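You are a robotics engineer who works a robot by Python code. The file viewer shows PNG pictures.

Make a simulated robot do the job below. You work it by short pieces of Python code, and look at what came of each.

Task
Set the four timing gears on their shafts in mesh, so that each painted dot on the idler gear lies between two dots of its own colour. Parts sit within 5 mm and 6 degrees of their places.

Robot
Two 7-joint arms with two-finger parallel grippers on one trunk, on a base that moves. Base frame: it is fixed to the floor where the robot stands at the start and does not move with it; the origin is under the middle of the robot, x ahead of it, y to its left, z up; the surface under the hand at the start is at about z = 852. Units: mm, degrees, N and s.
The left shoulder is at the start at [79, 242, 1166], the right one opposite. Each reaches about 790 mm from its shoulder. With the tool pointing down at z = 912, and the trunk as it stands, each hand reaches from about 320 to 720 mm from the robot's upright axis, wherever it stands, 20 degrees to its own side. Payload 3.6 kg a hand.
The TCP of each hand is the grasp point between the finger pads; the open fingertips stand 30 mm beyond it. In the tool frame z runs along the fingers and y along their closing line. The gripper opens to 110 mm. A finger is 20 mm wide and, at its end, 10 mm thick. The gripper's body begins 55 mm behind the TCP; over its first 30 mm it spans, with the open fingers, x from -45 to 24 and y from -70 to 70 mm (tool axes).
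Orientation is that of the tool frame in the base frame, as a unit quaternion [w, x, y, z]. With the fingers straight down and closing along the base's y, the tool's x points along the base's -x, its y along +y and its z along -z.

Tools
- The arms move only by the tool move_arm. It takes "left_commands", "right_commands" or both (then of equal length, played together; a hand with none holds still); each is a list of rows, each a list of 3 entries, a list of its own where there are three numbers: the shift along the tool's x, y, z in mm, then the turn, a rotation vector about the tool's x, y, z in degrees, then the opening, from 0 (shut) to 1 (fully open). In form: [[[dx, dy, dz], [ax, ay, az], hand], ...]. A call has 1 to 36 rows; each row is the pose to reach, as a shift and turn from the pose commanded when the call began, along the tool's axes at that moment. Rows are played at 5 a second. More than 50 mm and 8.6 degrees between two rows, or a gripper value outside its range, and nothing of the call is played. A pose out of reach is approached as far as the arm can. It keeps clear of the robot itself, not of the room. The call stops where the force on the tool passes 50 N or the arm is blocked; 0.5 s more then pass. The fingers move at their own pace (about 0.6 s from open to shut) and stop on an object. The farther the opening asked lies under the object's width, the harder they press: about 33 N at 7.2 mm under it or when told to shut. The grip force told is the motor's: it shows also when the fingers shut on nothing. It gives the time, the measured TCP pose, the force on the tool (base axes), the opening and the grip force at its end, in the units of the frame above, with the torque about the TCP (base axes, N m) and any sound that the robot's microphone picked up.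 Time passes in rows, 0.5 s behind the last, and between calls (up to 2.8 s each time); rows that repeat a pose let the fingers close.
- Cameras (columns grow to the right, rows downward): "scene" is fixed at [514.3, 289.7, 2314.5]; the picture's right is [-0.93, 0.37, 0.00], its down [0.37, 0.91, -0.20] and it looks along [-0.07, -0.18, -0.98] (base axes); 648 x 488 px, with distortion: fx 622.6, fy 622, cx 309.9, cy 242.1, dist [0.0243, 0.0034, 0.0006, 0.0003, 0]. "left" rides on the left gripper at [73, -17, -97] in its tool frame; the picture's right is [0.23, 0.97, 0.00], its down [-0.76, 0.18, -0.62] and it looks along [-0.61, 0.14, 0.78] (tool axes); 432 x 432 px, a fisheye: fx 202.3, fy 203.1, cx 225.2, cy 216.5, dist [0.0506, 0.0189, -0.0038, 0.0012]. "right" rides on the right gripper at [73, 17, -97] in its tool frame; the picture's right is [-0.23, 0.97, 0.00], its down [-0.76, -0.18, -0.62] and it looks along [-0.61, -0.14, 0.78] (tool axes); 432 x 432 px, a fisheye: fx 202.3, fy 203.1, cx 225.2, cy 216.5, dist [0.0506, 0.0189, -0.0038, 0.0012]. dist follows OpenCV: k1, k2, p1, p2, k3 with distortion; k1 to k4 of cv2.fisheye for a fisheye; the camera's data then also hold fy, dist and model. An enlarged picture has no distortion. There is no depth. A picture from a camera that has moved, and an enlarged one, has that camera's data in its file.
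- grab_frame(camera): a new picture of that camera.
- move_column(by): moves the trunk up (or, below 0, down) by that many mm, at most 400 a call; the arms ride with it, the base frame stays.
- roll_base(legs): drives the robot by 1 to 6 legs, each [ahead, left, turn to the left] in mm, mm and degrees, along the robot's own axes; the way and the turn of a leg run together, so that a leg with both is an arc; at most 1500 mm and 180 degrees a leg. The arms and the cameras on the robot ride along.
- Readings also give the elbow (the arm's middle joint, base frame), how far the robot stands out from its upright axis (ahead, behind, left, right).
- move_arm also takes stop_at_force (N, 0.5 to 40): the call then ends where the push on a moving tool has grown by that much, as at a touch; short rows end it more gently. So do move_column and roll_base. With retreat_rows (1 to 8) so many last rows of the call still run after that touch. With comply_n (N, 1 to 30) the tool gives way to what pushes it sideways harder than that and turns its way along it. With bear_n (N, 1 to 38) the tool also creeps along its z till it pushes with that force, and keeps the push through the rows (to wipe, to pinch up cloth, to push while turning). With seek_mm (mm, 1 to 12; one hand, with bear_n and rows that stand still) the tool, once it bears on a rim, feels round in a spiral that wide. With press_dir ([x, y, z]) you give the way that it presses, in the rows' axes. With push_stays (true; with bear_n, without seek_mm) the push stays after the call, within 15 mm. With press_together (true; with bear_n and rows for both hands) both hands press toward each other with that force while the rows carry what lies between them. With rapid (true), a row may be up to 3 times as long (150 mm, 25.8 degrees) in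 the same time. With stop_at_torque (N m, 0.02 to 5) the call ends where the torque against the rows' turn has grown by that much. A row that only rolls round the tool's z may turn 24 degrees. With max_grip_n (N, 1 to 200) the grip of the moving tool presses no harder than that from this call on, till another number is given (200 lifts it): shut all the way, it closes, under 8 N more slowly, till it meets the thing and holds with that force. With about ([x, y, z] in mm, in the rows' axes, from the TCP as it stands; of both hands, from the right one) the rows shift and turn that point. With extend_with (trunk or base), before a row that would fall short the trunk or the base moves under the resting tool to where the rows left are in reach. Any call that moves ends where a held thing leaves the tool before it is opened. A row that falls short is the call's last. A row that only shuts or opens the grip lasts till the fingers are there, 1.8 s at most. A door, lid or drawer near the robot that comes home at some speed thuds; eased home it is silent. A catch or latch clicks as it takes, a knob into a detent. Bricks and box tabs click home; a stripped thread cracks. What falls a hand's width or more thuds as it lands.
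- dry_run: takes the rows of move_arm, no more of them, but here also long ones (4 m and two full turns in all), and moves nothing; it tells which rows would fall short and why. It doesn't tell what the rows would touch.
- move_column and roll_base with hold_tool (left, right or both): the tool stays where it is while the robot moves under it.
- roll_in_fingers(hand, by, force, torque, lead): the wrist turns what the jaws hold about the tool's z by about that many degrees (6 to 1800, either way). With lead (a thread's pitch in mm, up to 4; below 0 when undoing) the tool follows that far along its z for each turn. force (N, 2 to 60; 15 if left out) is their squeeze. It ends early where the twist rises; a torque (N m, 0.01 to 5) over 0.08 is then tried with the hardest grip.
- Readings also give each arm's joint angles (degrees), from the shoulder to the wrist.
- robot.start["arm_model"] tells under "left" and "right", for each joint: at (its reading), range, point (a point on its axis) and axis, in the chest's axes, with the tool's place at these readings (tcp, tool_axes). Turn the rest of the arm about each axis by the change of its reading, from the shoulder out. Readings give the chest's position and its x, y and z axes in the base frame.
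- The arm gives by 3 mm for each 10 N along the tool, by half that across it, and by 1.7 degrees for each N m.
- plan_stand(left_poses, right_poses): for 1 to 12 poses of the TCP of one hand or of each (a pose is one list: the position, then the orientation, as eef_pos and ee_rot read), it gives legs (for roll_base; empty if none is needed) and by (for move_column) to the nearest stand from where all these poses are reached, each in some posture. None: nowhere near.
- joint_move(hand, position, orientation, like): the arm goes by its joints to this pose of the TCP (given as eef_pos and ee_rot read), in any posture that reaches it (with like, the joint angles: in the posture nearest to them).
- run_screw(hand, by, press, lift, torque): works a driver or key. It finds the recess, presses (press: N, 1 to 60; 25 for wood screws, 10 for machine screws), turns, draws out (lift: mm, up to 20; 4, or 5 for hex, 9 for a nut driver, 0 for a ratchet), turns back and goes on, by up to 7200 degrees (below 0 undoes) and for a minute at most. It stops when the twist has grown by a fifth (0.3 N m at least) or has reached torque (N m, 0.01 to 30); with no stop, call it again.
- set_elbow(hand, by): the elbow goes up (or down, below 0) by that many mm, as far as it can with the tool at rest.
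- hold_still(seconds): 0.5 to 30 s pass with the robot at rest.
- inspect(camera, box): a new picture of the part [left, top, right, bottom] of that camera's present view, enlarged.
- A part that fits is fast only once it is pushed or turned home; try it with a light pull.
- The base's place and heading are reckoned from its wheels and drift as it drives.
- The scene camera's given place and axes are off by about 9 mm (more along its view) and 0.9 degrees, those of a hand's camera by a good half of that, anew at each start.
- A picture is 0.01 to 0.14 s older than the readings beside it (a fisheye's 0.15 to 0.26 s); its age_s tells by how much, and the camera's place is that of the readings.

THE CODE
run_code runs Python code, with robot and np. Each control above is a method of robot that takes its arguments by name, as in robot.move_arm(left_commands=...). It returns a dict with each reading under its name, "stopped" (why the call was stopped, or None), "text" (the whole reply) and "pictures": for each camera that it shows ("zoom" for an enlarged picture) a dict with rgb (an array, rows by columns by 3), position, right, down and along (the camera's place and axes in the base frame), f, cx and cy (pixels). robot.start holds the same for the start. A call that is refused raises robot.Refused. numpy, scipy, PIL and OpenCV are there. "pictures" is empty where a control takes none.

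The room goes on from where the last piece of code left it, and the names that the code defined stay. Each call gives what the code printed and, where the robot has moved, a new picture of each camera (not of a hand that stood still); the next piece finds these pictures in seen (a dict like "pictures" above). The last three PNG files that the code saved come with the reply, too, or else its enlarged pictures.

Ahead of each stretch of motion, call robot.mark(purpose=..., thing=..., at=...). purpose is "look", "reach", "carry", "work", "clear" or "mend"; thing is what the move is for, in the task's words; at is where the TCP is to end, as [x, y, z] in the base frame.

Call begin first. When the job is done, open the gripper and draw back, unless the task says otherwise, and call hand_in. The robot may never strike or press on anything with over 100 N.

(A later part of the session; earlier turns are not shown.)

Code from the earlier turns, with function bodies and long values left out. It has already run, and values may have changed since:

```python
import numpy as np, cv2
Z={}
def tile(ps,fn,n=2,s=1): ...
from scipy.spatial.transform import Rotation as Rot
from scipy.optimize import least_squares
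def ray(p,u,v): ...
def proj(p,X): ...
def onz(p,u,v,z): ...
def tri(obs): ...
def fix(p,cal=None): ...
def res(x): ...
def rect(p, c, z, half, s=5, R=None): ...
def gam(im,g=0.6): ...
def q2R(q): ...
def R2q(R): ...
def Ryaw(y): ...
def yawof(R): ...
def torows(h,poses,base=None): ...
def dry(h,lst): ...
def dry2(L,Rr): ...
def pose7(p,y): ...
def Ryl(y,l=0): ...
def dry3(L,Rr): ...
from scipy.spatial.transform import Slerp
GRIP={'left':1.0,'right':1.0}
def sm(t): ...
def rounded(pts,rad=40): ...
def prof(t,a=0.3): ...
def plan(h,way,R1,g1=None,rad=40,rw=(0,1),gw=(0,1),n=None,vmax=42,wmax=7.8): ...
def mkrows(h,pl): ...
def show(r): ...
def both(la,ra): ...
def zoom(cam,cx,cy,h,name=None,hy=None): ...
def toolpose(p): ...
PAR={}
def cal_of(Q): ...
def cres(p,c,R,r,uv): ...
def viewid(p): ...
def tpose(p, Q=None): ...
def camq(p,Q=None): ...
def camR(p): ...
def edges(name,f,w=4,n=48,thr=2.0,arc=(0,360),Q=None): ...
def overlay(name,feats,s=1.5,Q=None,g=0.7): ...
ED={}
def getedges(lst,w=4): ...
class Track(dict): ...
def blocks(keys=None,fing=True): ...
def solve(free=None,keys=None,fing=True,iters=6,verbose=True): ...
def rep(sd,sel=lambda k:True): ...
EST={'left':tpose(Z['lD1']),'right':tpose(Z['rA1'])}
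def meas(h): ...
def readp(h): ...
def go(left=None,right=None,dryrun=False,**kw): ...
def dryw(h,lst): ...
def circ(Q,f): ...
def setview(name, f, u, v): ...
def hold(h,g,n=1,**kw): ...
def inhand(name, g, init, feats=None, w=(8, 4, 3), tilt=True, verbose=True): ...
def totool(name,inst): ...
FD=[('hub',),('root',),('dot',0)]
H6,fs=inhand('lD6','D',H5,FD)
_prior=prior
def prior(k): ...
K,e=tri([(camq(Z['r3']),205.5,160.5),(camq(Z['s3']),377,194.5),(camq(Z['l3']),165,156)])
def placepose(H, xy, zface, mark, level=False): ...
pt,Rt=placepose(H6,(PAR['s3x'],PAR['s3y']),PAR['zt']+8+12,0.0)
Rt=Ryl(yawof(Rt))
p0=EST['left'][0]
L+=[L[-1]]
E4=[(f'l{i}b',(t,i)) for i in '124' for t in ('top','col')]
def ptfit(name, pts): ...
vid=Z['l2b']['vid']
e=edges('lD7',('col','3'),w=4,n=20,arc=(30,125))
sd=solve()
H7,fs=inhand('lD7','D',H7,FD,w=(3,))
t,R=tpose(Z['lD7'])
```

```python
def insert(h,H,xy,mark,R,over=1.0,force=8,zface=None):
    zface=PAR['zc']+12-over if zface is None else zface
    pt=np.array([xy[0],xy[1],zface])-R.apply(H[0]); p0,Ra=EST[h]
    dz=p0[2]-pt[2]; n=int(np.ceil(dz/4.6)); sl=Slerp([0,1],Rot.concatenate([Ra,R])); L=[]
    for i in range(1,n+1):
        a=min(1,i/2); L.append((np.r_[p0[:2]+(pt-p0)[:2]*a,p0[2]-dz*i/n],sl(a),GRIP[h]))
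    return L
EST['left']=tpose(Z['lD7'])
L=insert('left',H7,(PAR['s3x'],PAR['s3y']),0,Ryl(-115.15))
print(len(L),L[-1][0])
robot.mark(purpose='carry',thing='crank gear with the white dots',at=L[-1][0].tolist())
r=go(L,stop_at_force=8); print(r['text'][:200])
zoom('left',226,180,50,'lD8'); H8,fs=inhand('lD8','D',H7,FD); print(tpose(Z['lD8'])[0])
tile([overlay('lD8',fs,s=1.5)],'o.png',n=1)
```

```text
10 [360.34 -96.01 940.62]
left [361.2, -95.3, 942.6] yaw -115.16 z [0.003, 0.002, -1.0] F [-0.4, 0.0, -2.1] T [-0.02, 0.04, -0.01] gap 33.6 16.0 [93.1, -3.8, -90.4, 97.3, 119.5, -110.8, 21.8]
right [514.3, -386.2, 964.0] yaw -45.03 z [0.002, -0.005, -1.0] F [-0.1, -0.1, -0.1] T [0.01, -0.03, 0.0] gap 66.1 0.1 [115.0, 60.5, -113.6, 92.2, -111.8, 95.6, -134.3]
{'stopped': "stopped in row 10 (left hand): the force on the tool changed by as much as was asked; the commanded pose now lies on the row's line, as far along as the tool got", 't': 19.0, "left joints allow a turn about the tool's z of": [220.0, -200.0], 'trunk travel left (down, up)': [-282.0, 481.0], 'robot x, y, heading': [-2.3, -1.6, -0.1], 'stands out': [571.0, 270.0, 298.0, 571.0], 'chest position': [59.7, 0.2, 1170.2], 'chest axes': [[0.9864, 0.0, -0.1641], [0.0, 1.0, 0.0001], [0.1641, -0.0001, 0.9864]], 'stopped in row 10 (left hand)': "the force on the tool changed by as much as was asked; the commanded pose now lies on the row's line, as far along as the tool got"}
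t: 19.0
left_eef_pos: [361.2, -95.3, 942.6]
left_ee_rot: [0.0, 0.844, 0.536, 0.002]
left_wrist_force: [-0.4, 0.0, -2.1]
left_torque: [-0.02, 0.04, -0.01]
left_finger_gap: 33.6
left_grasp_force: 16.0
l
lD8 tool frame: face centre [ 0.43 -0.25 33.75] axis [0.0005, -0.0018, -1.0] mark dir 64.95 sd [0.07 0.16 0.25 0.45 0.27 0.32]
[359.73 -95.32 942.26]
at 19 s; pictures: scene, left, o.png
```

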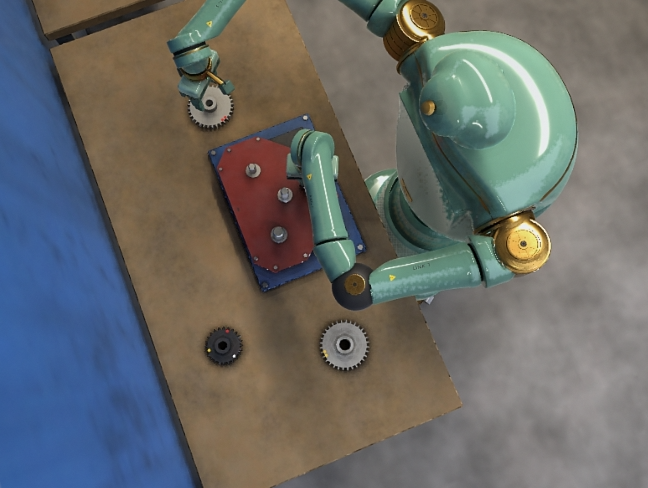

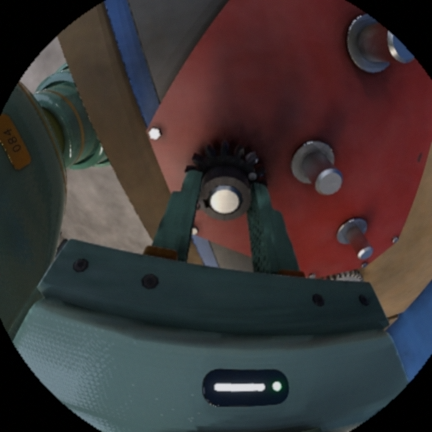

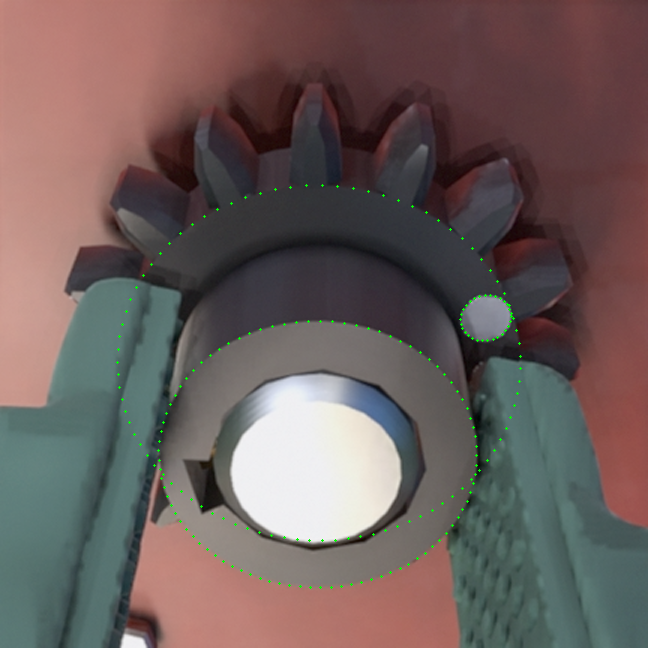

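```python
def grasp(g,y,l=0,hc=11.5):
    R=Ryl(y,l); return np.array([PAR[g+'x'],PAR[g+'y'],PAR['zf']+hc])-R.apply([0,0,23]),R
EST['left']=(np.array([360.3,-96.0,942.3]),Ryl(-115.15))
for y,l in ((-35,10),(-35,12),(-25,10),(-25,12),(-15,10)):
    t,R=grasp('B',y,l); t2=np.array([PAR['s2x'],PAR['s2y'],PAR['zc']+12+11.5])-Ryl(y+65,l).apply([0,0,23])
    print(y,l,end=' '); e=np.array([6,0,0])
    dryw('left',[([360,-96,1000],-115),(t+e+[0,0,45],y,l),(t+e,y,l),(t+[-20,-20,110],y,l),(t2+[0,0,60],y+65,l),(t2,y+65,l)])
```

```text
-35 10 every row is in reach
-35 12 every row is in reach
-25 10 every row is in reach
-25 12 every row is in reach
-15 10 every row is in reach
at 19 s; pictures: scene
```

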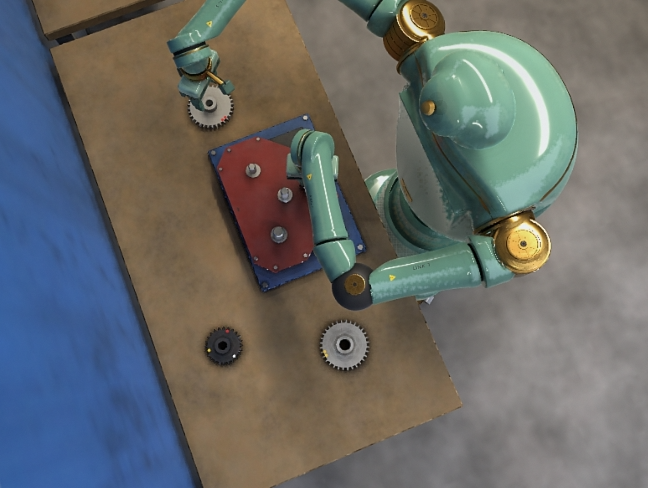

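```python
p0,Ra=EST['left']; tB,RB=grasp('B',-30,12); GRIP['left']=0.53
L=[(p0,Ra,0.53)]+plan('left',[p0+[0,0,65],tB+[-5,-4,105],tB+[0,0,45]],RB,0.53,rad=45,rw=(0.15,0.9)); L+=[L[-1]]
print(len(L)); print(np.array([l[0] for l in L]))
if go(L,dryrun=True):
    robot.mark(purpose='reach',thing='idler gear',at=L[-1][0].tolist())
    r=go(L)
    zoom('left',226,165,50,'lB4'); print(tpose(Z['lB4'])[0],L[-1][0])
    FB=[('hub',),('root',),('dot',0),('dot',1),('dot',2)]
    zoom('scene',312,186,26,'sD3')
    tile([overlay('lB4',[(f[0],'B')+f[1:] for f in FB],s=1.5),cv2.resize(gam(Z['sD3']['rgb'],0.7),None,fx=1.3,fy=1.3)],'o.png',n=2)
```

```text
21
[[ 360.3   -96.    942.3 ]
 [ 360.3   -96.    945.72]
 [ 360.3   -96.    956.  ]
 [ 360.87  -95.52  973.08]
 [ 368.19  -89.37  994.64]
 [ 389.61  -71.36 1005.54]
 [ 418.19  -47.35 1004.38]
 [ 448.05  -22.25 1002.87]
 [ 477.9     2.84 1001.37]
 [ 507.76   27.94  999.86]
 [ 537.62   53.03  998.35]
 [ 567.48   78.13  996.85]
 [ 597.33  103.22  995.34]
 [ 627.19  128.31  993.84]
 [ 655.75  152.32  992.2 ]
 [ 677.38  170.47  981.13]
 [ 687.23  178.67  961.24]
 [ 689.82  180.79  944.49]
 [ 690.67  181.48  934.28]
 [ 690.95  181.7   930.87]
 [ 690.95  181.7   930.87]]
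dry: every row is in reach
left [691.0, 181.9, 931.9] yaw -29.96 z [0.178, -0.105, -0.978] F [0.1, 0.8, 0.2] T [0.0, 0.0, 0.03] gap 58.4 0.0 [91.9, 15.9, -81.6, 41.8, 108.7, -91.7, 22.5]
right [514.3, -386.1, 964.1] yaw -45.03 z [0.002, -0.005, -1.0] F [-0.4, -0.2, 0.2] T [-0.02, -0.02, 0.01] gap 66.1 0.0 [115.2, 60.6, -113.6, 92.3, -111.8, 95.7, -134.4]
{'stopped': None, 't': 23.7, "left joints allow a turn about the tool's z of": [190.0, -150.0], 'trunk travel left (down, up)': [-282.0, 481.0], 'robot x, y, heading': [-2.3, -1.6, -0.1], 'stands out': [730.0, 270.0, 367.0, 571.0], 'chest position': [58.4, 0.1, 1167.3], 'chest axes': [[0.9863, 0.0, -0.1649], [0.0, 1.0, 0.0], [0.1649, 0.0, 0.9863]]}
[691.32 182.57 929.86] [690.95 181.7  930.87]
at 24 s; pictures: scene, left, o.png
```

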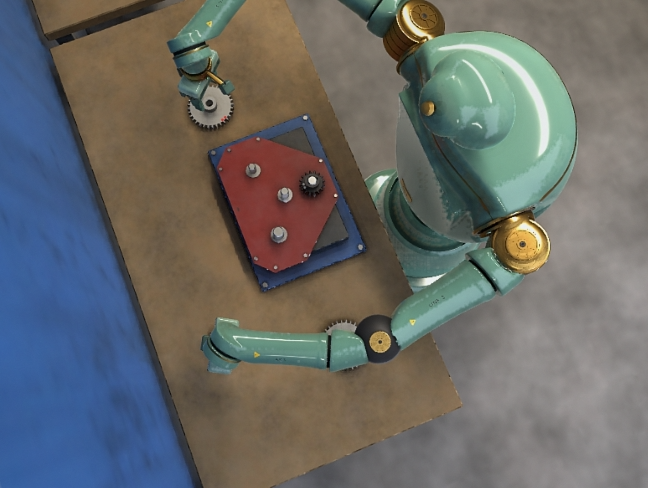

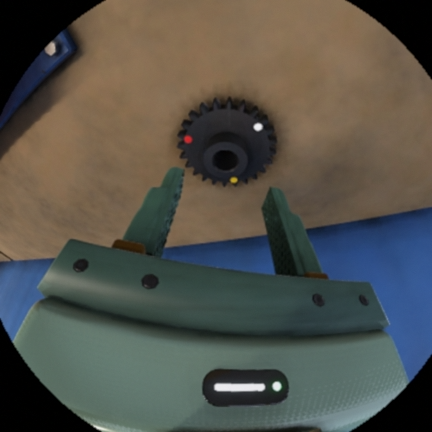

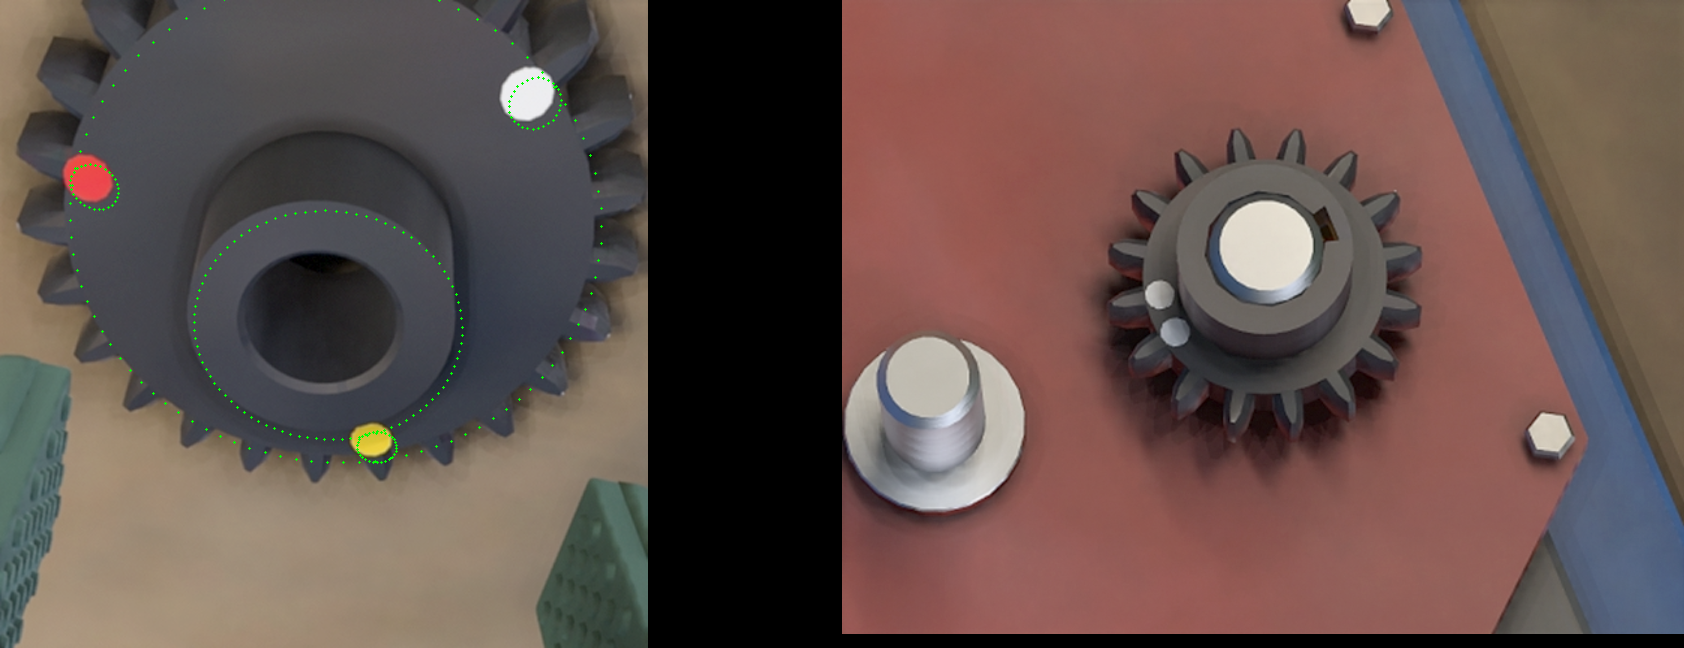

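```python
zoom('left',228,143,56,'lB5'); tpose(Z['lB5'])
ptfit('lB4',[('lB4',('hub','B'),321/1.5,315/1.5),('lB4',('dot','B',0),527/1.5,94/1.5),('lB4',('dot','B',1),88/1.5,178/1.5),('lB4',('dot','B',2),371/1.5,440/1.5)])
E5=[(n_,(f[0],'B')+f[1:]) for f in FB for n_ in ('lB4','lB5')]
vid=Z['lB4']['vid']
getedges(E5,4); sd=solve(lambda k:k.startswith(vid+'_'),E5,False); getedges(E5,3)
PAR.update(Dsx=PAR['s3x'],Dsy=PAR['s3y'],Dsz=PAR['zc']+12,Dsa=0.)
E6=[('sD3',('hub','Ds')),('sD3',('root','Ds')),('sD3',('dot','Ds',0)),('sD3',('dot','Ds',1))]
getedges(E6,4); sd=solve(); rep(sd,lambda k:k.startswith(('left','s2','s3','z','B','Ds',vid+'_')))
t,R=tpose(Z['lB4']); print(t,yawof(R),R.apply([0,0,1]).round(4).tolist(),RB.apply([0,0,1]).round(4).tolist(),EST['left'][0])
tile([overlay('lB5',[f for m,f in E5 if m=='lB5'],s=1.5),overlay('sD3',[f for m,f in E6],s=1.3)],'o.png',n=2)
```

```text
view [0.96 0.67 1.76 0.03 0.06 0.  ]
n 295 median |r| 0.288 step 0.008
n 3782 median |r| 0.208 step 0.002
left0=0.96(0.23)  left1=-1.01(0.30)  left2=3.65(0.52)  left3=0.26(0.09)  left4=-0.36(0.09)  left5=0.06(0.06)  s2x=430.12(0.39)  s2y=-95.68(0.40)  s2rt=7.95(0.03)  s2rc=17.81(0.04)  s3x=360.16(0.39)  s3y=-95.65(0.41)  s3rt=8.96(0.04)  s3rc=16.78(0.05)  zt=928.18(0.67)  zc=895.47(0.70)  zf=851.69(0.70)  Bx=694.90(0.52)  By=179.16(0.37)  Ba=115.07(0.13)  Brh=18.01(0.05)  Brr=37.80(0.06)  Brd=34.84(0.07)  v10_0=0.75(0.41)  v10_1=0.60(0.41)  v10_2=0.90(0.39)  v10_3=0.01(0.13)  v10_4=-0.02(0.13)  v10_5=-0.01(0.13)  Dsx=360.11(0.55)  Dsy=-96.62(1.02)  Dsz=905.39(3.40)  Dsa=-0.09(0.39)
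[692.07 183.18 930.75] -29.850152004252184 [0.1787, -0.1047, -0.9783] [0.1801, -0.104, -0.9781] [690.95 181.7  930.87]
at 24 s; pictures: o.png
```

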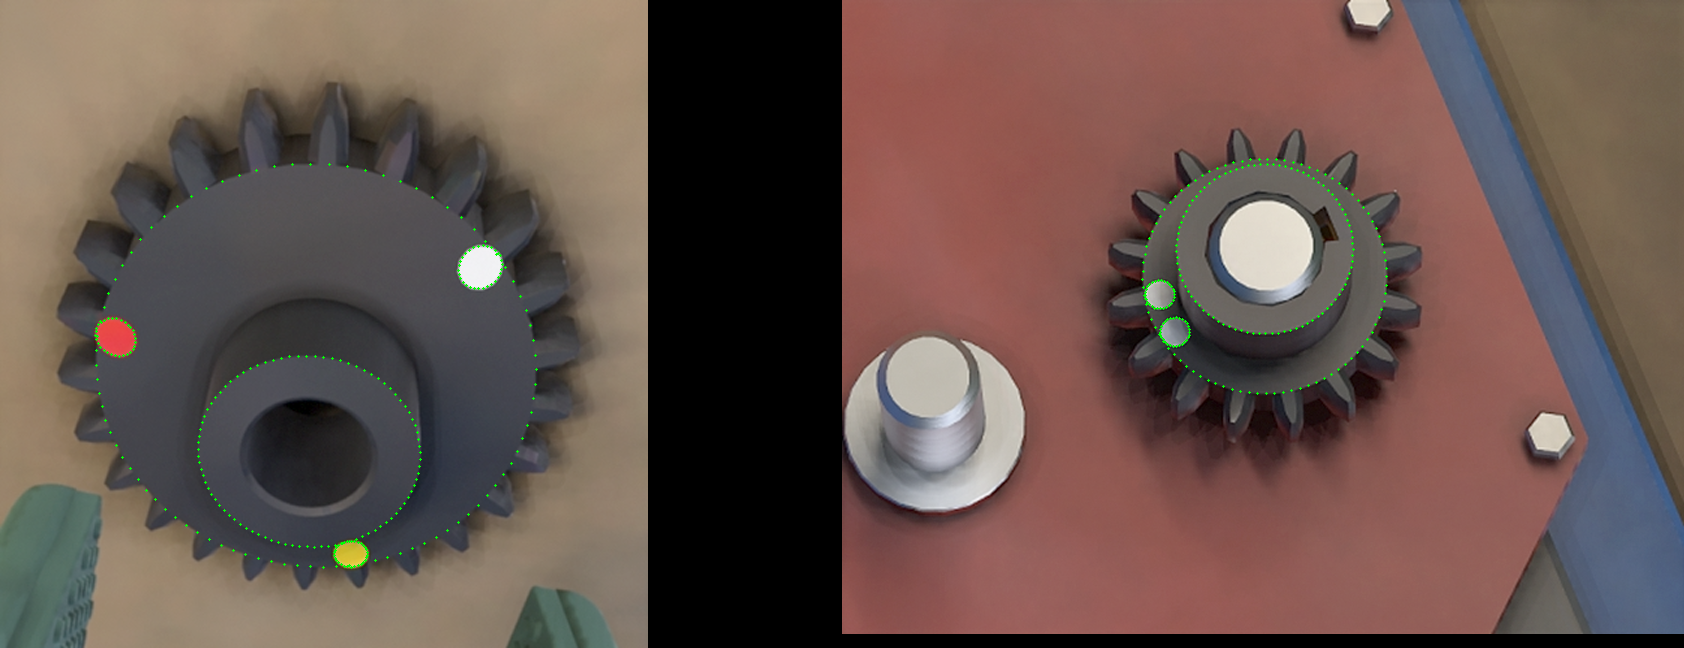

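```python
EST['left']=(tpose(Z['lB4'])[0],RB)
tB,RB=grasp('B',-30,12,hc=11.3); p0=EST['left'][0]
L=plan('left',[np.r_[tB[:2],p0[2]-20],tB],RB,n=6,rad=15); L=[(p,R,0.48) for p,R,g in L]; L+=[L[-1],(tB,RB,0.0)]
robot.mark(purpose='reach',thing='idler gear',at=tB.tolist())
r=go(L,max_grip_n=7); EST['left']=(tB,RB)
zoom('left',228,170,64,'lB6'); tpose(Z['lB6'])
Rg=Rot.from_euler('z',PAR['Ba'],degrees=True)
HB0=(RB.inv().apply(np.array([PAR['Bx'],PAR['By'],PAR['zf']])-tB),RB.inv()*Rg); print(HB0[0],HB0[1].apply([0,0,1]))
FB2=[('hub',),('root',),('dot',0),('dot',1)]
HB,fs=inhand('lB6','B',HB0,FB2)
tile([overlay('lB6',fs,s=2)],'o.png',n=1)
```

```text
left [689.9, 180.4, 885.5] yaw -29.94 z [0.18, -0.104, -0.978] F [0.4, 1.2, 0.1] T [0.07, -0.01, 0.05] gap 35.8 9.8 [87.5, 14.7, -81.5, 39.4, 104.7, -86.1, 19.3]
right [514.5, -385.9, 964.0] yaw -45.03 z [0.002, -0.005, -1.0] F [0.3, -0.6, 0.0] T [-0.01, -0.02, -0.01] gap 66.1 0.1 [115.2, 60.6, -113.6, 92.3, -111.8, 95.7, -134.4]
{'stopped': None, 't': 26.9, "left joints allow a turn about the tool's z of": [190.0, -150.0], 'trunk travel left (down, up)': [-282.0, 481.0], 'robot x, y, heading': [-2.3, -1.6, -0.1], 'stands out': [728.0, 270.0, 360.0, 571.0], 'chest position': [58.6, 0.2, 1167.2], 'chest axes': [[0.9863, 0.0001, -0.1651], [-0.0001, 1.0, -0.0001], [0.1651, 0.0001, 0.9863]]}
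[ 2.35  0.   34.05] [-0.21  0.   -0.98]
lB6 tool frame: face centre [ 1.86 -0.26 33.56] axis [-0.2091, -0.0009, -0.9779] mark dir 35.70 sd [0.15 0.09 0.18 0.28 0.27 0.24]
at 27 s; pictures: scene, left, o.png
```

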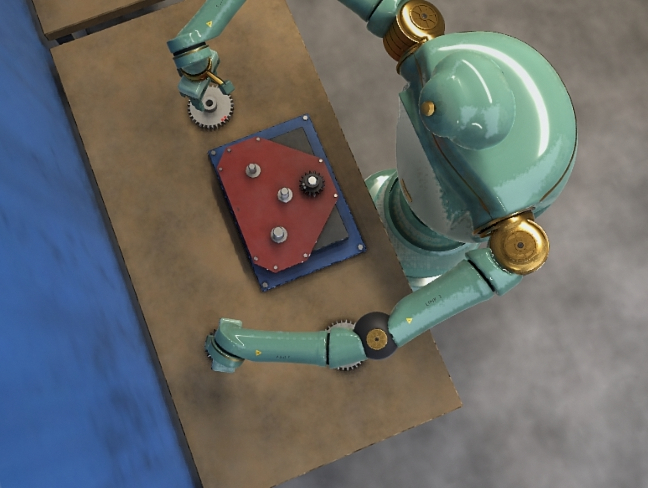

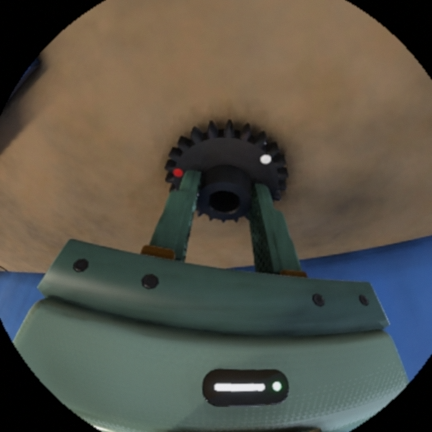

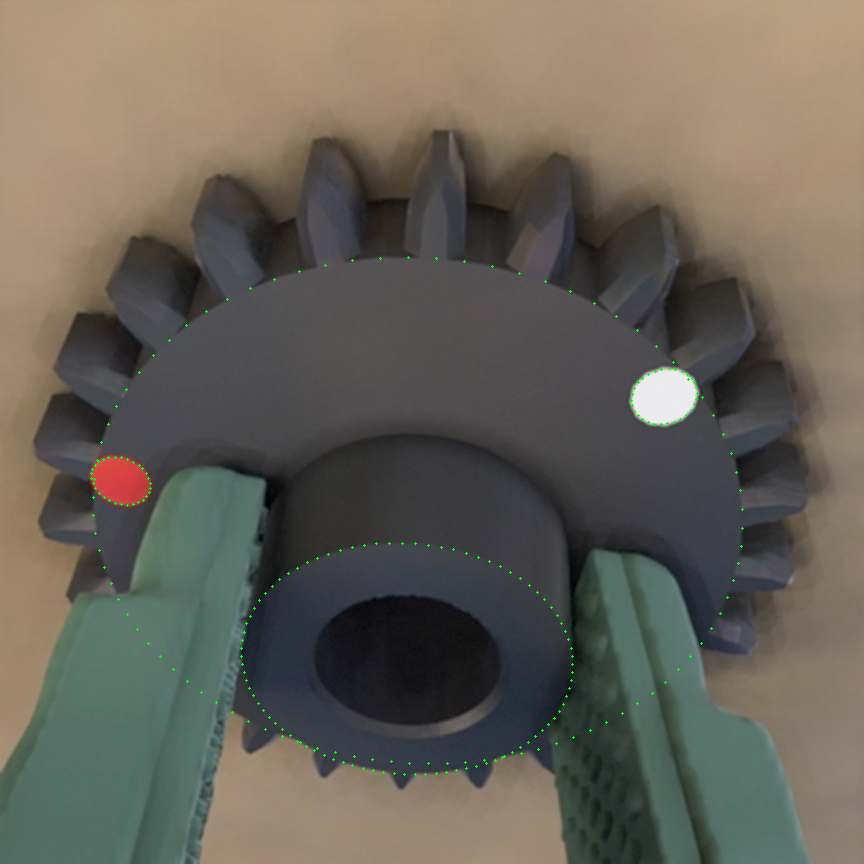

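```python
def carry(h,H,xy,mark,above=9,rad=80,cruise=954,hold0=1):
    p0,Ra=EST[h]
    cur=(Ra*H[1]).apply([1,0,0]); dy=(mark-np.degrees(np.arctan2(cur[1],cur[0]))+180)%360-180
    Rt=Rot.from_euler('z',dy,degrees=True)*Ra
    pt=np.array([xy[0],xy[1],PAR['zt']+above+12])-Rt.apply(H[0]); zc=cruise+(pt[2]-(PAR['zt']+above))
    u=(pt-p0)*[1,1,0]; u/=np.linalg.norm(u)
    L=[(p0,Ra,0.0)]*hold0+plan(h,[np.r_[(p0+u*15)[:2],zc],np.r_[(pt-u*8)[:2],zc],pt],Rt,0.0,rad=rad,rw=(0.1,0.92),vmax=38); L+=[L[-1]]
    print('turn',dy,'rows',len(L)); print(np.array([l[0]+l[1].apply(H[0])-[0,0,12] for l in L]))
    return L
L=carry('left',HB,(PAR['s2x'],PAR['s2y']),180)
if go(L,dryrun=True):
    robot.mark(purpose='carry',thing='idler gear',at=L[-1][0].tolist())
    r=go(L,max_grip_n=22); EST['left']=L[-1][:2]
```

```text
turn 65.09264391108312 rows 20
[[695.1  178.75 840.27]
 [694.79 178.43 843.65]
 [693.88 177.46 853.78]
 [692.41 175.94 870.66]
 [689.48 172.94 894.06]
 [680.87 164.04 921.74]
 [662.21 144.61 944.83]
 [637.93 119.3  953.58]
 [612.73  93.09 954.  ]
 [587.48  66.86 954.  ]
 [562.18  40.65 954.  ]
 [536.83  14.42 954.  ]
 [511.44 -11.81 954.  ]
 [486.37 -37.66 953.97]
 [465.13 -59.46 952.8 ]
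 [448.7  -76.33 949.95]
 [437.34 -88.08 945.43]
 [431.45 -94.27 939.97]
 [430.12 -95.68 937.18]
 [430.12 -95.68 937.18]]
dry: every row is in reach
left [424.9, -100.2, 981.7] yaw 35.02 z [0.169, 0.12, -0.978] F [0.2, -0.1, -5.0] T [-0.03, 0.06, 0.01] gap 35.8 20.0 [115.1, -10.7, -105.5, 85.4, 127.3, -97.0, 158.1]
right [514.5, -386.2, 963.9] yaw -45.03 z [0.002, -0.005, -1.0] F [-0.4, 1.1, 0.0] T [0.01, 0.02, 0.0] gap 66.1 0.0 [114.8, 60.4, -113.6, 92.1, -111.8, 95.4, -134.3]
{'stopped': None, 't': 31.0, "left joints allow a turn about the tool's z of": [360.0, -40.0], 'trunk travel left (down, up)': [-282.0, 481.0], 'robot x, y, heading': [-2.3, -1.6, -0.1], 'stands out': [571.0, 270.0, 304.0, 571.0], 'chest position': [59.3, 0.6, 1170.3], 'chest axes': [[0.9866, 0.0, -0.1633], [0.0, 1.0, 0.0002], [0.1633, -0.0002, 0.9866]]}
at 31 s; pictures: scene, left
```

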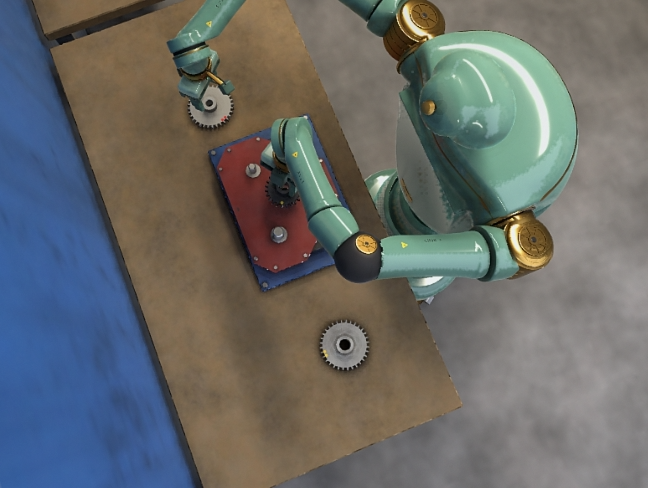

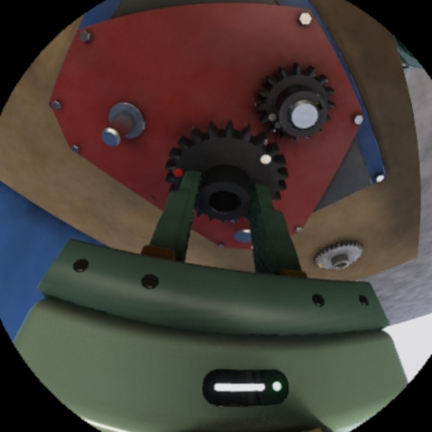

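```python
zoom('left',228,170,64,'lB7'); zoom('left',296,104,42,'lDs1'); zoom('left',122,124,28,'l1c'); zoom('left',245,234,18,'l4c'); zoom('left',340,255,26,'lC4')
for k in ('lB7','lDs1','l1c','l4c','lC4'): tpose(Z[k])
HB7,fs=inhand('lB7','B',HB,FB2)
PAR.update(Dsx=PAR['s3x'],Dsy=PAR['s3y'],Dsz=PAR['zc']+12)
E7=[('lDs1',('top','3')),('lDs1',('hub','Ds')),('lDs1',('root','Ds')),('lDs1',('dot','Ds',1)),('l1c',('top','1')),('l1c',('col','1')),('l4c',('top','4')),('lC4',('root','C')),('lC4',('hub','C'))]
def ovs(E,extra=[],s=1.3,n=3):
    ns=list(dict.fromkeys(m for m,f in E)); tile(extra+[overlay(m,[f for mm,f in E if mm==m],s=s) for m in ns],'o.png',n=n)
ovs(E7,[overlay('lB7',fs,s=1.3)])
print(tpose(Z['lB7'])[0],EST['left'][0])
```

```text
lB7 tool frame: face centre [ 1.87 -0.28 33.57] axis [-0.2089, 0.0, -0.9779] mark dir 35.77 sd [0.13 0.12 0.19 0.28 0.26 0.25]
[ 425.69 -100.87  981.83] [425.75 -98.43 982.4 ]
at 31 s; pictures: o.png
```

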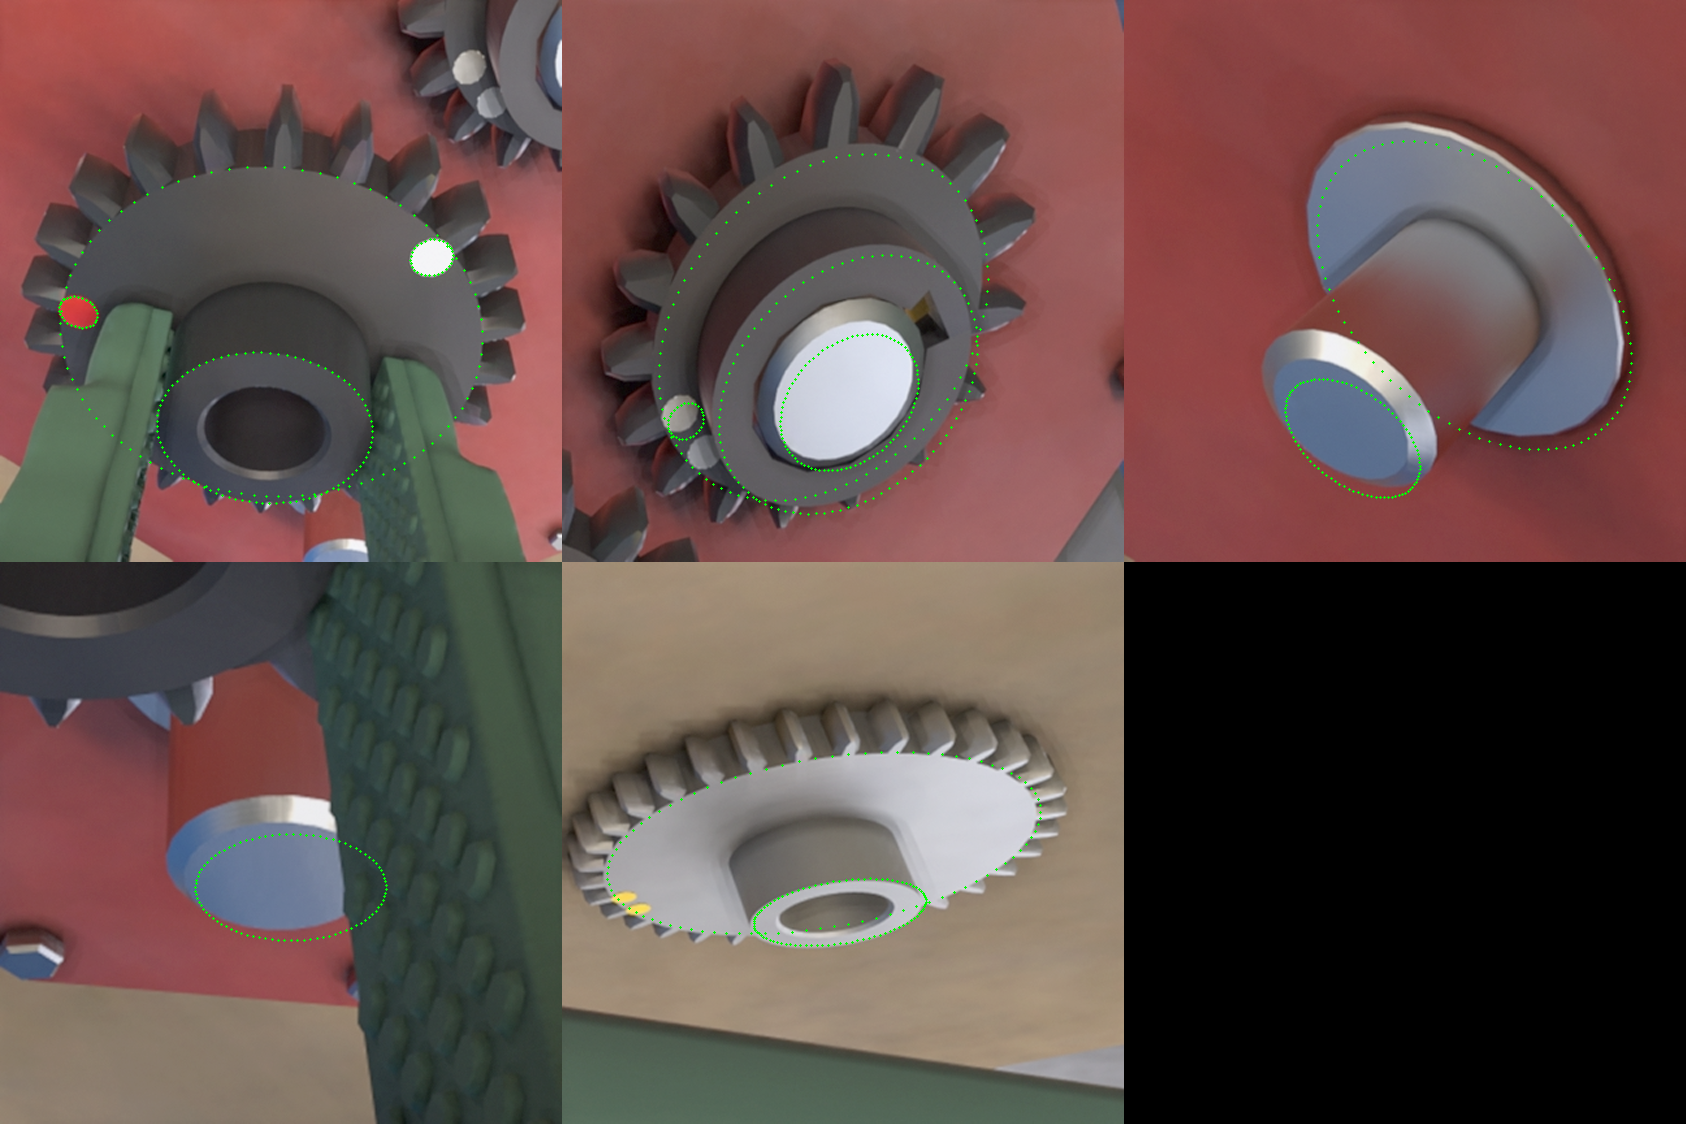

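```python
ptfit('lDs1',[('lDs1',('top','3'),(843-562)/1.3,390/1.3),('l1c',('top','1'),(1345-1124)/1.3,420/1.3),('l4c',('top','4'),280/1.3,(876-562)/1.3),('lC4',('hub','C'),(839-562)/1.3,(912-562)/1.3)])
vid=Z['lDs1']['vid']
getedges(E7,5); sd=solve(lambda k:k.startswith(vid+'_'),E7,False); getedges(E7,3)
sd=solve(); rep(sd,lambda k:k.startswith(('left','s1','s2','s3','s4','z','Ds',vid+'_')))
HB7,fs=inhand('lB7','B',HB7,FB2,w=(3,))
def status(name,H,i):
    t,R=tpose(Z[name]); Rg=R*H[1]; print('tool',t,yawof(R),R.apply([0,0,1]).round(4).tolist())
    print('bore bottom',t+R.apply(H[0])-12*Rg.apply([0,0,1]),'shaft',np.array([PAR[f's{i}x'],PAR[f's{i}y'],PAR['zt']]),'mark/tilt',Rg.as_euler('zyx',degrees=True),Rg.apply([0,0,1]).round(4).tolist())
status('lB7',HB7,'2')
ovs(E7,[overlay('lB7',fs,s=1.3)])
```

```text
view [ 0.3   1.91  1.05 -0.2  -0.01 -0.  ]
n 390 median |r| 0.435 step 0.018
n 4168 median |r| 0.203 step 0.004
left0=0.98(0.21)  left1=-0.97(0.28)  left2=4.05(0.49)  left3=0.30(0.08)  left4=-0.36(0.08)  left5=0.05(0.06)  s1x=479.39(0.40)  s1y=-181.03(0.40)  s1rt=6.48(0.03)  s1rc=17.86(0.04)  s2x=430.28(0.36)  s2y=-96.13(0.34)  s2rt=7.96(0.03)  s2rc=17.83(0.04)  s3x=360.23(0.36)  s3y=-96.11(0.36)  s3rt=8.98(0.03)  s3rc=16.80(0.05)  s4x=479.28(0.35)  s4y=-11.11(0.31)  s4rt=10.45(0.03)  s4rc=19.84(0.05)  zt=927.41(0.59)  zc=894.67(0.61)  zf=851.19(0.63)  Dsx=360.50(0.37)  Dsy=-96.25(0.36)  Dsz=907.50(0.62)  Dsa=-0.15(0.29)  v12_0=-0.04(0.35)  v12_1=1.19(0.46)  v12_2=0.53(0.32)  v12_3=-0.17(0.08)  v12_4=-0.00(0.09)  v12_5=0.12(0.07)
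lB7 tool frame: face centre [ 1.61 -0.21 34.03] axis [-0.2095, 0.0006, -0.9778] mark dir 35.78 sd [0.12 0.12 0.19 0.28 0.26 0.25]
tool [425.65 -99.68 982.36] 35.20219407400369 [0.1679, 0.1181, -0.9787]
bore bottom [430.16 -96.78 936.72] shaft [430.28 -96.13 927.41] mark/tilt [-179.98    0.17   -0.18] [0.003, 0.0031, 1.0]
at 31 s; pictures: o.png
```

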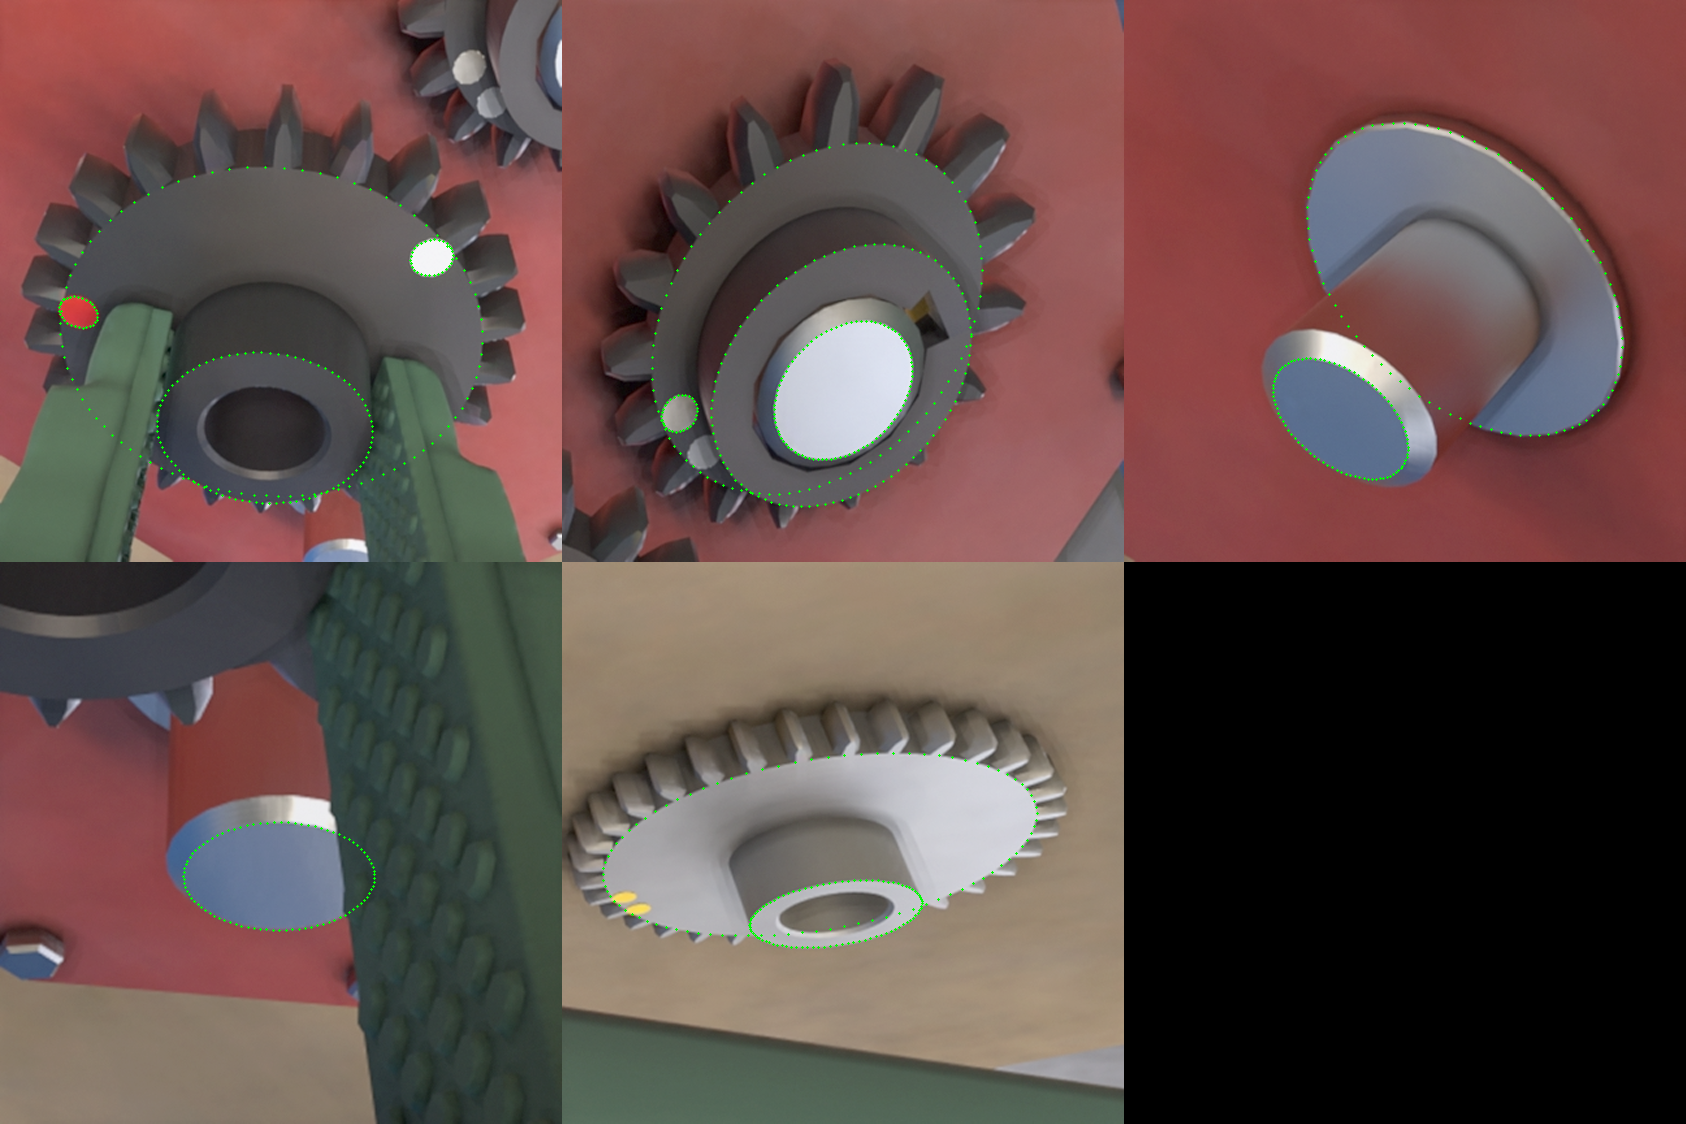

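```python
EST['left']=tpose(Z['lB7'])
Rt=Rot.from_euler('z',180.05,degrees=True)*HB7[1].inv()
L=insert('left',HB7,(PAR['s2x'],PAR['s2y']),0,Rt,zface=PAR['zt']-20.5)
print(len(L),L[-1][0],np.degrees((Rt*EST['left'][1].inv()).as_rotvec()))
robot.mark(purpose='carry',thing='idler gear',at=L[-1][0].tolist())
r=go(L,stop_at_force=9)
zoom('left',240,160,75,'lB8'); HB8,fs=inhand('lB8','B',HB7,FB2); print(tpose(Z['lB8'])[0])
tile([overlay('lB8',fs,s=2)],'o.png',n=1)
```

```text
10 [425.64 -99.17 940.52] [ 0.18 -0.17  0.03]
left [424.8, -98.9, 941.4] yaw 35.02 z [0.171, 0.121, -0.978] F [1.1, -0.7, -3.8] T [-0.08, 0.01, 0.01] gap 35.8 19.9 [110.6, -11.3, -108.6, 85.1, 121.7, -93.5, 158.0]
right [514.4, -386.2, 964.1] yaw -45.03 z [0.002, -0.005, -1.0] F [-0.7, 0.3, -0.6] T [0.0, 0.02, 0.01] gap 66.1 0.1 [114.8, 60.4, -113.6, 92.1, -111.7, 95.4, -134.3]
{'stopped': None, 't': 33.3, "left joints allow a turn about the tool's z of": [360.0, -30.0], 'trunk travel left (down, up)': [-282.0, 481.0], 'robot x, y, heading': [-2.3, -1.6, -0.1], 'stands out': [571.0, 270.0, 304.0, 571.0], 'chest position': [59.1, 0.6, 1170.4], 'chest axes': [[0.9866, 0.0, -0.1631], [0.0, 1.0, 0.0001], [0.1631, -0.0001, 0.9866]]}
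lB8 tool frame: face centre [ 1.64 -0.19 33.68] axis [-0.2044, -0.0036, -0.9789] mark dir 35.68 sd [0.16 0.15 0.24 0.34 0.3  0.32]
[425.47 -98.15 940.49]
at 33 s; pictures: scene, left, o.png
```

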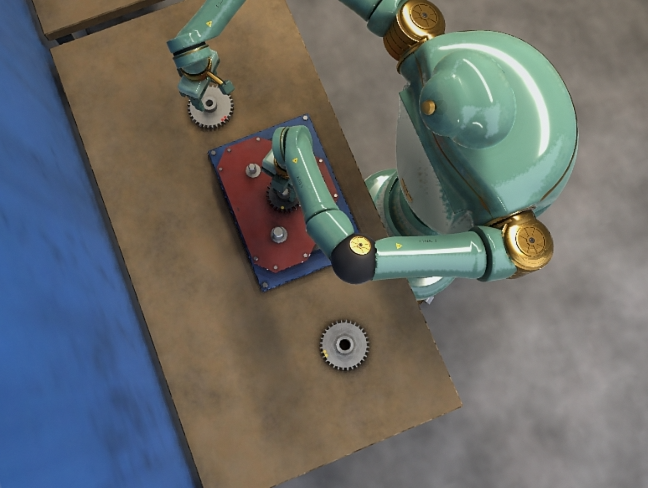

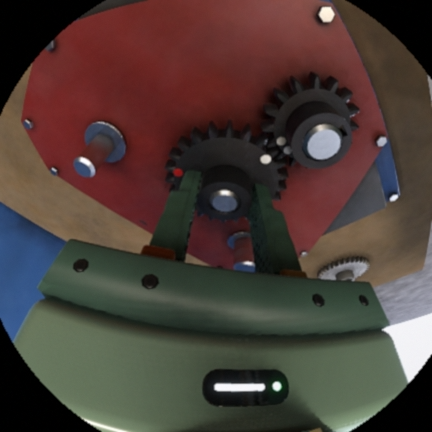

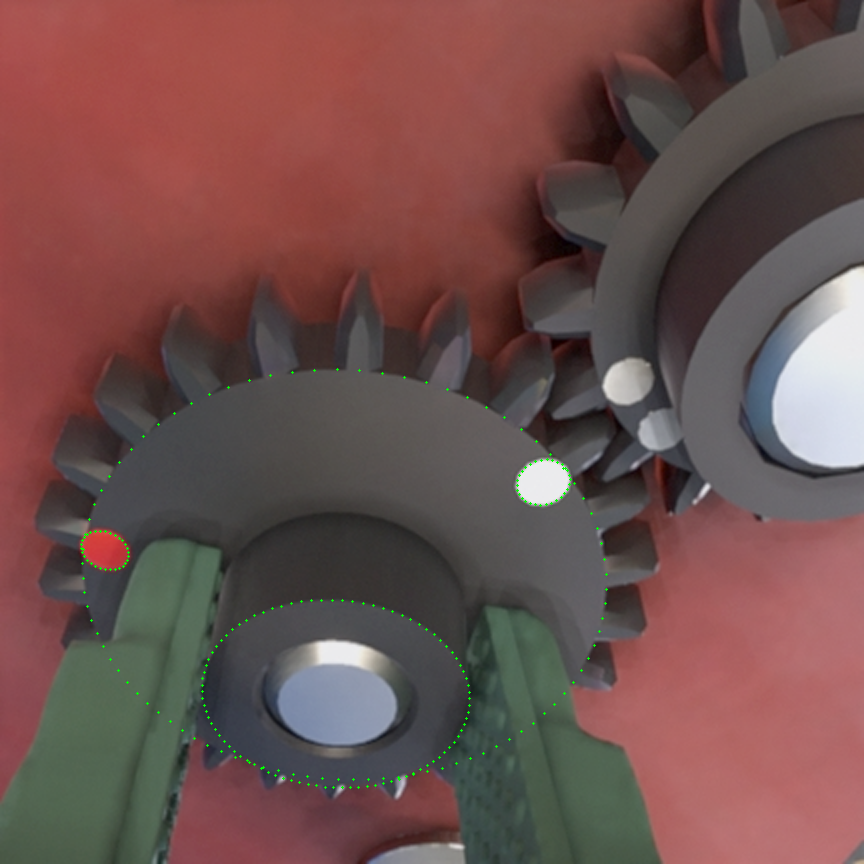

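```python
EST['left']=L[-1][:2]
p0,Ra=EST['left']; tC,RC=grasp('C',35,0,hc=10.5); GRIP['left']=0.56
L=[(p0,Ra,0.56)]+plan('left',[p0+[0,0,65],tC+[0,-4,105],tC+[0,0,45]],RC,0.56,rad=45,rw=(0.2,0.9)); L+=[L[-1]]
print(len(L)); print(np.array([l[0] for l in L]))
if go(L,dryrun=True):
    robot.mark(purpose='reach',thing='gear with the yellow dots',at=L[-1][0].tolist())
    r=go(L)
    zoom('left',226,160,72,'lC5'); print(tpose(Z['lC5'])[0],L[-1][0])
    FC=[('hub',),('root',),('dot',0),('dot',1)]
    zoom('scene',294,190,36,'sB3')
    tile([overlay('lC5',[(f[0],'C')+f[1:] for f in FC],s=1.5),cv2.resize(gam(Z['sB3']['rgb'],0.7),None,fx=1.3,fy=1.3)],'o.png',n=2)
```

```text
19
[[ 425.64  -99.17  940.52]
 [ 425.64  -99.17  944.4 ]
 [ 425.64  -99.17  956.04]
 [ 425.67  -97.66  975.34]
 [ 425.91  -83.22  997.47]
 [ 426.47  -49.41 1003.44]
 [ 427.13   -9.9  1001.78]
 [ 427.79   29.64 1000.13]
 [ 428.45   69.18  998.47]
 [ 429.11  108.73  996.82]
 [ 429.77  148.27  995.16]
 [ 430.43  187.81  993.51]
 [ 431.09  227.32  991.85]
 [ 431.64  261.07  984.58]
 [ 431.91  278.07  964.1 ]
 [ 431.95  282.    945.17]
 [ 431.95  282.78  933.56]
 [ 431.95  283.04  929.69]
 [ 431.95  283.04  929.69]]
dry: every row is in reach
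left [432.5, 283.4, 930.7] yaw 34.91 z [0.003, 0.003, -1.0] F [-0.1, -0.7, 0.6] T [0.01, -0.03, -0.01] gap 61.7 0.0 [109.5, 61.3, -109.8, 119.0, 116.4, -93.3, 119.8]
right [514.3, -386.1, 964.1] yaw -45.03 z [0.002, -0.005, -1.0] F [-0.3, 0.8, 0.6] T [0.02, 0.03, 0.0] gap 66.1 0.0 [115.9, 60.8, -113.6, 92.7, -111.9, 96.4, -134.5]
{'stopped': None, 't': 37.5, "left joints allow a turn about the tool's z of": [300.0, -50.0], 'trunk travel left (down, up)': [-282.0, 481.0], 'robot x, y, heading': [-2.3, -1.6, -0.1], 'stands out': [571.0, 270.0, 573.0, 572.0], 'chest position': [61.0, -0.4, 1164.0], 'chest axes': [[0.9857, 0.0001, -0.1685], [-0.0001, 1.0, 0.0], [0.1685, 0.0, 0.9857]]}
[432.67 283.7  930.61] [431.95 283.04 929.69]
at 38 s; pictures: scene, left, o.png
```

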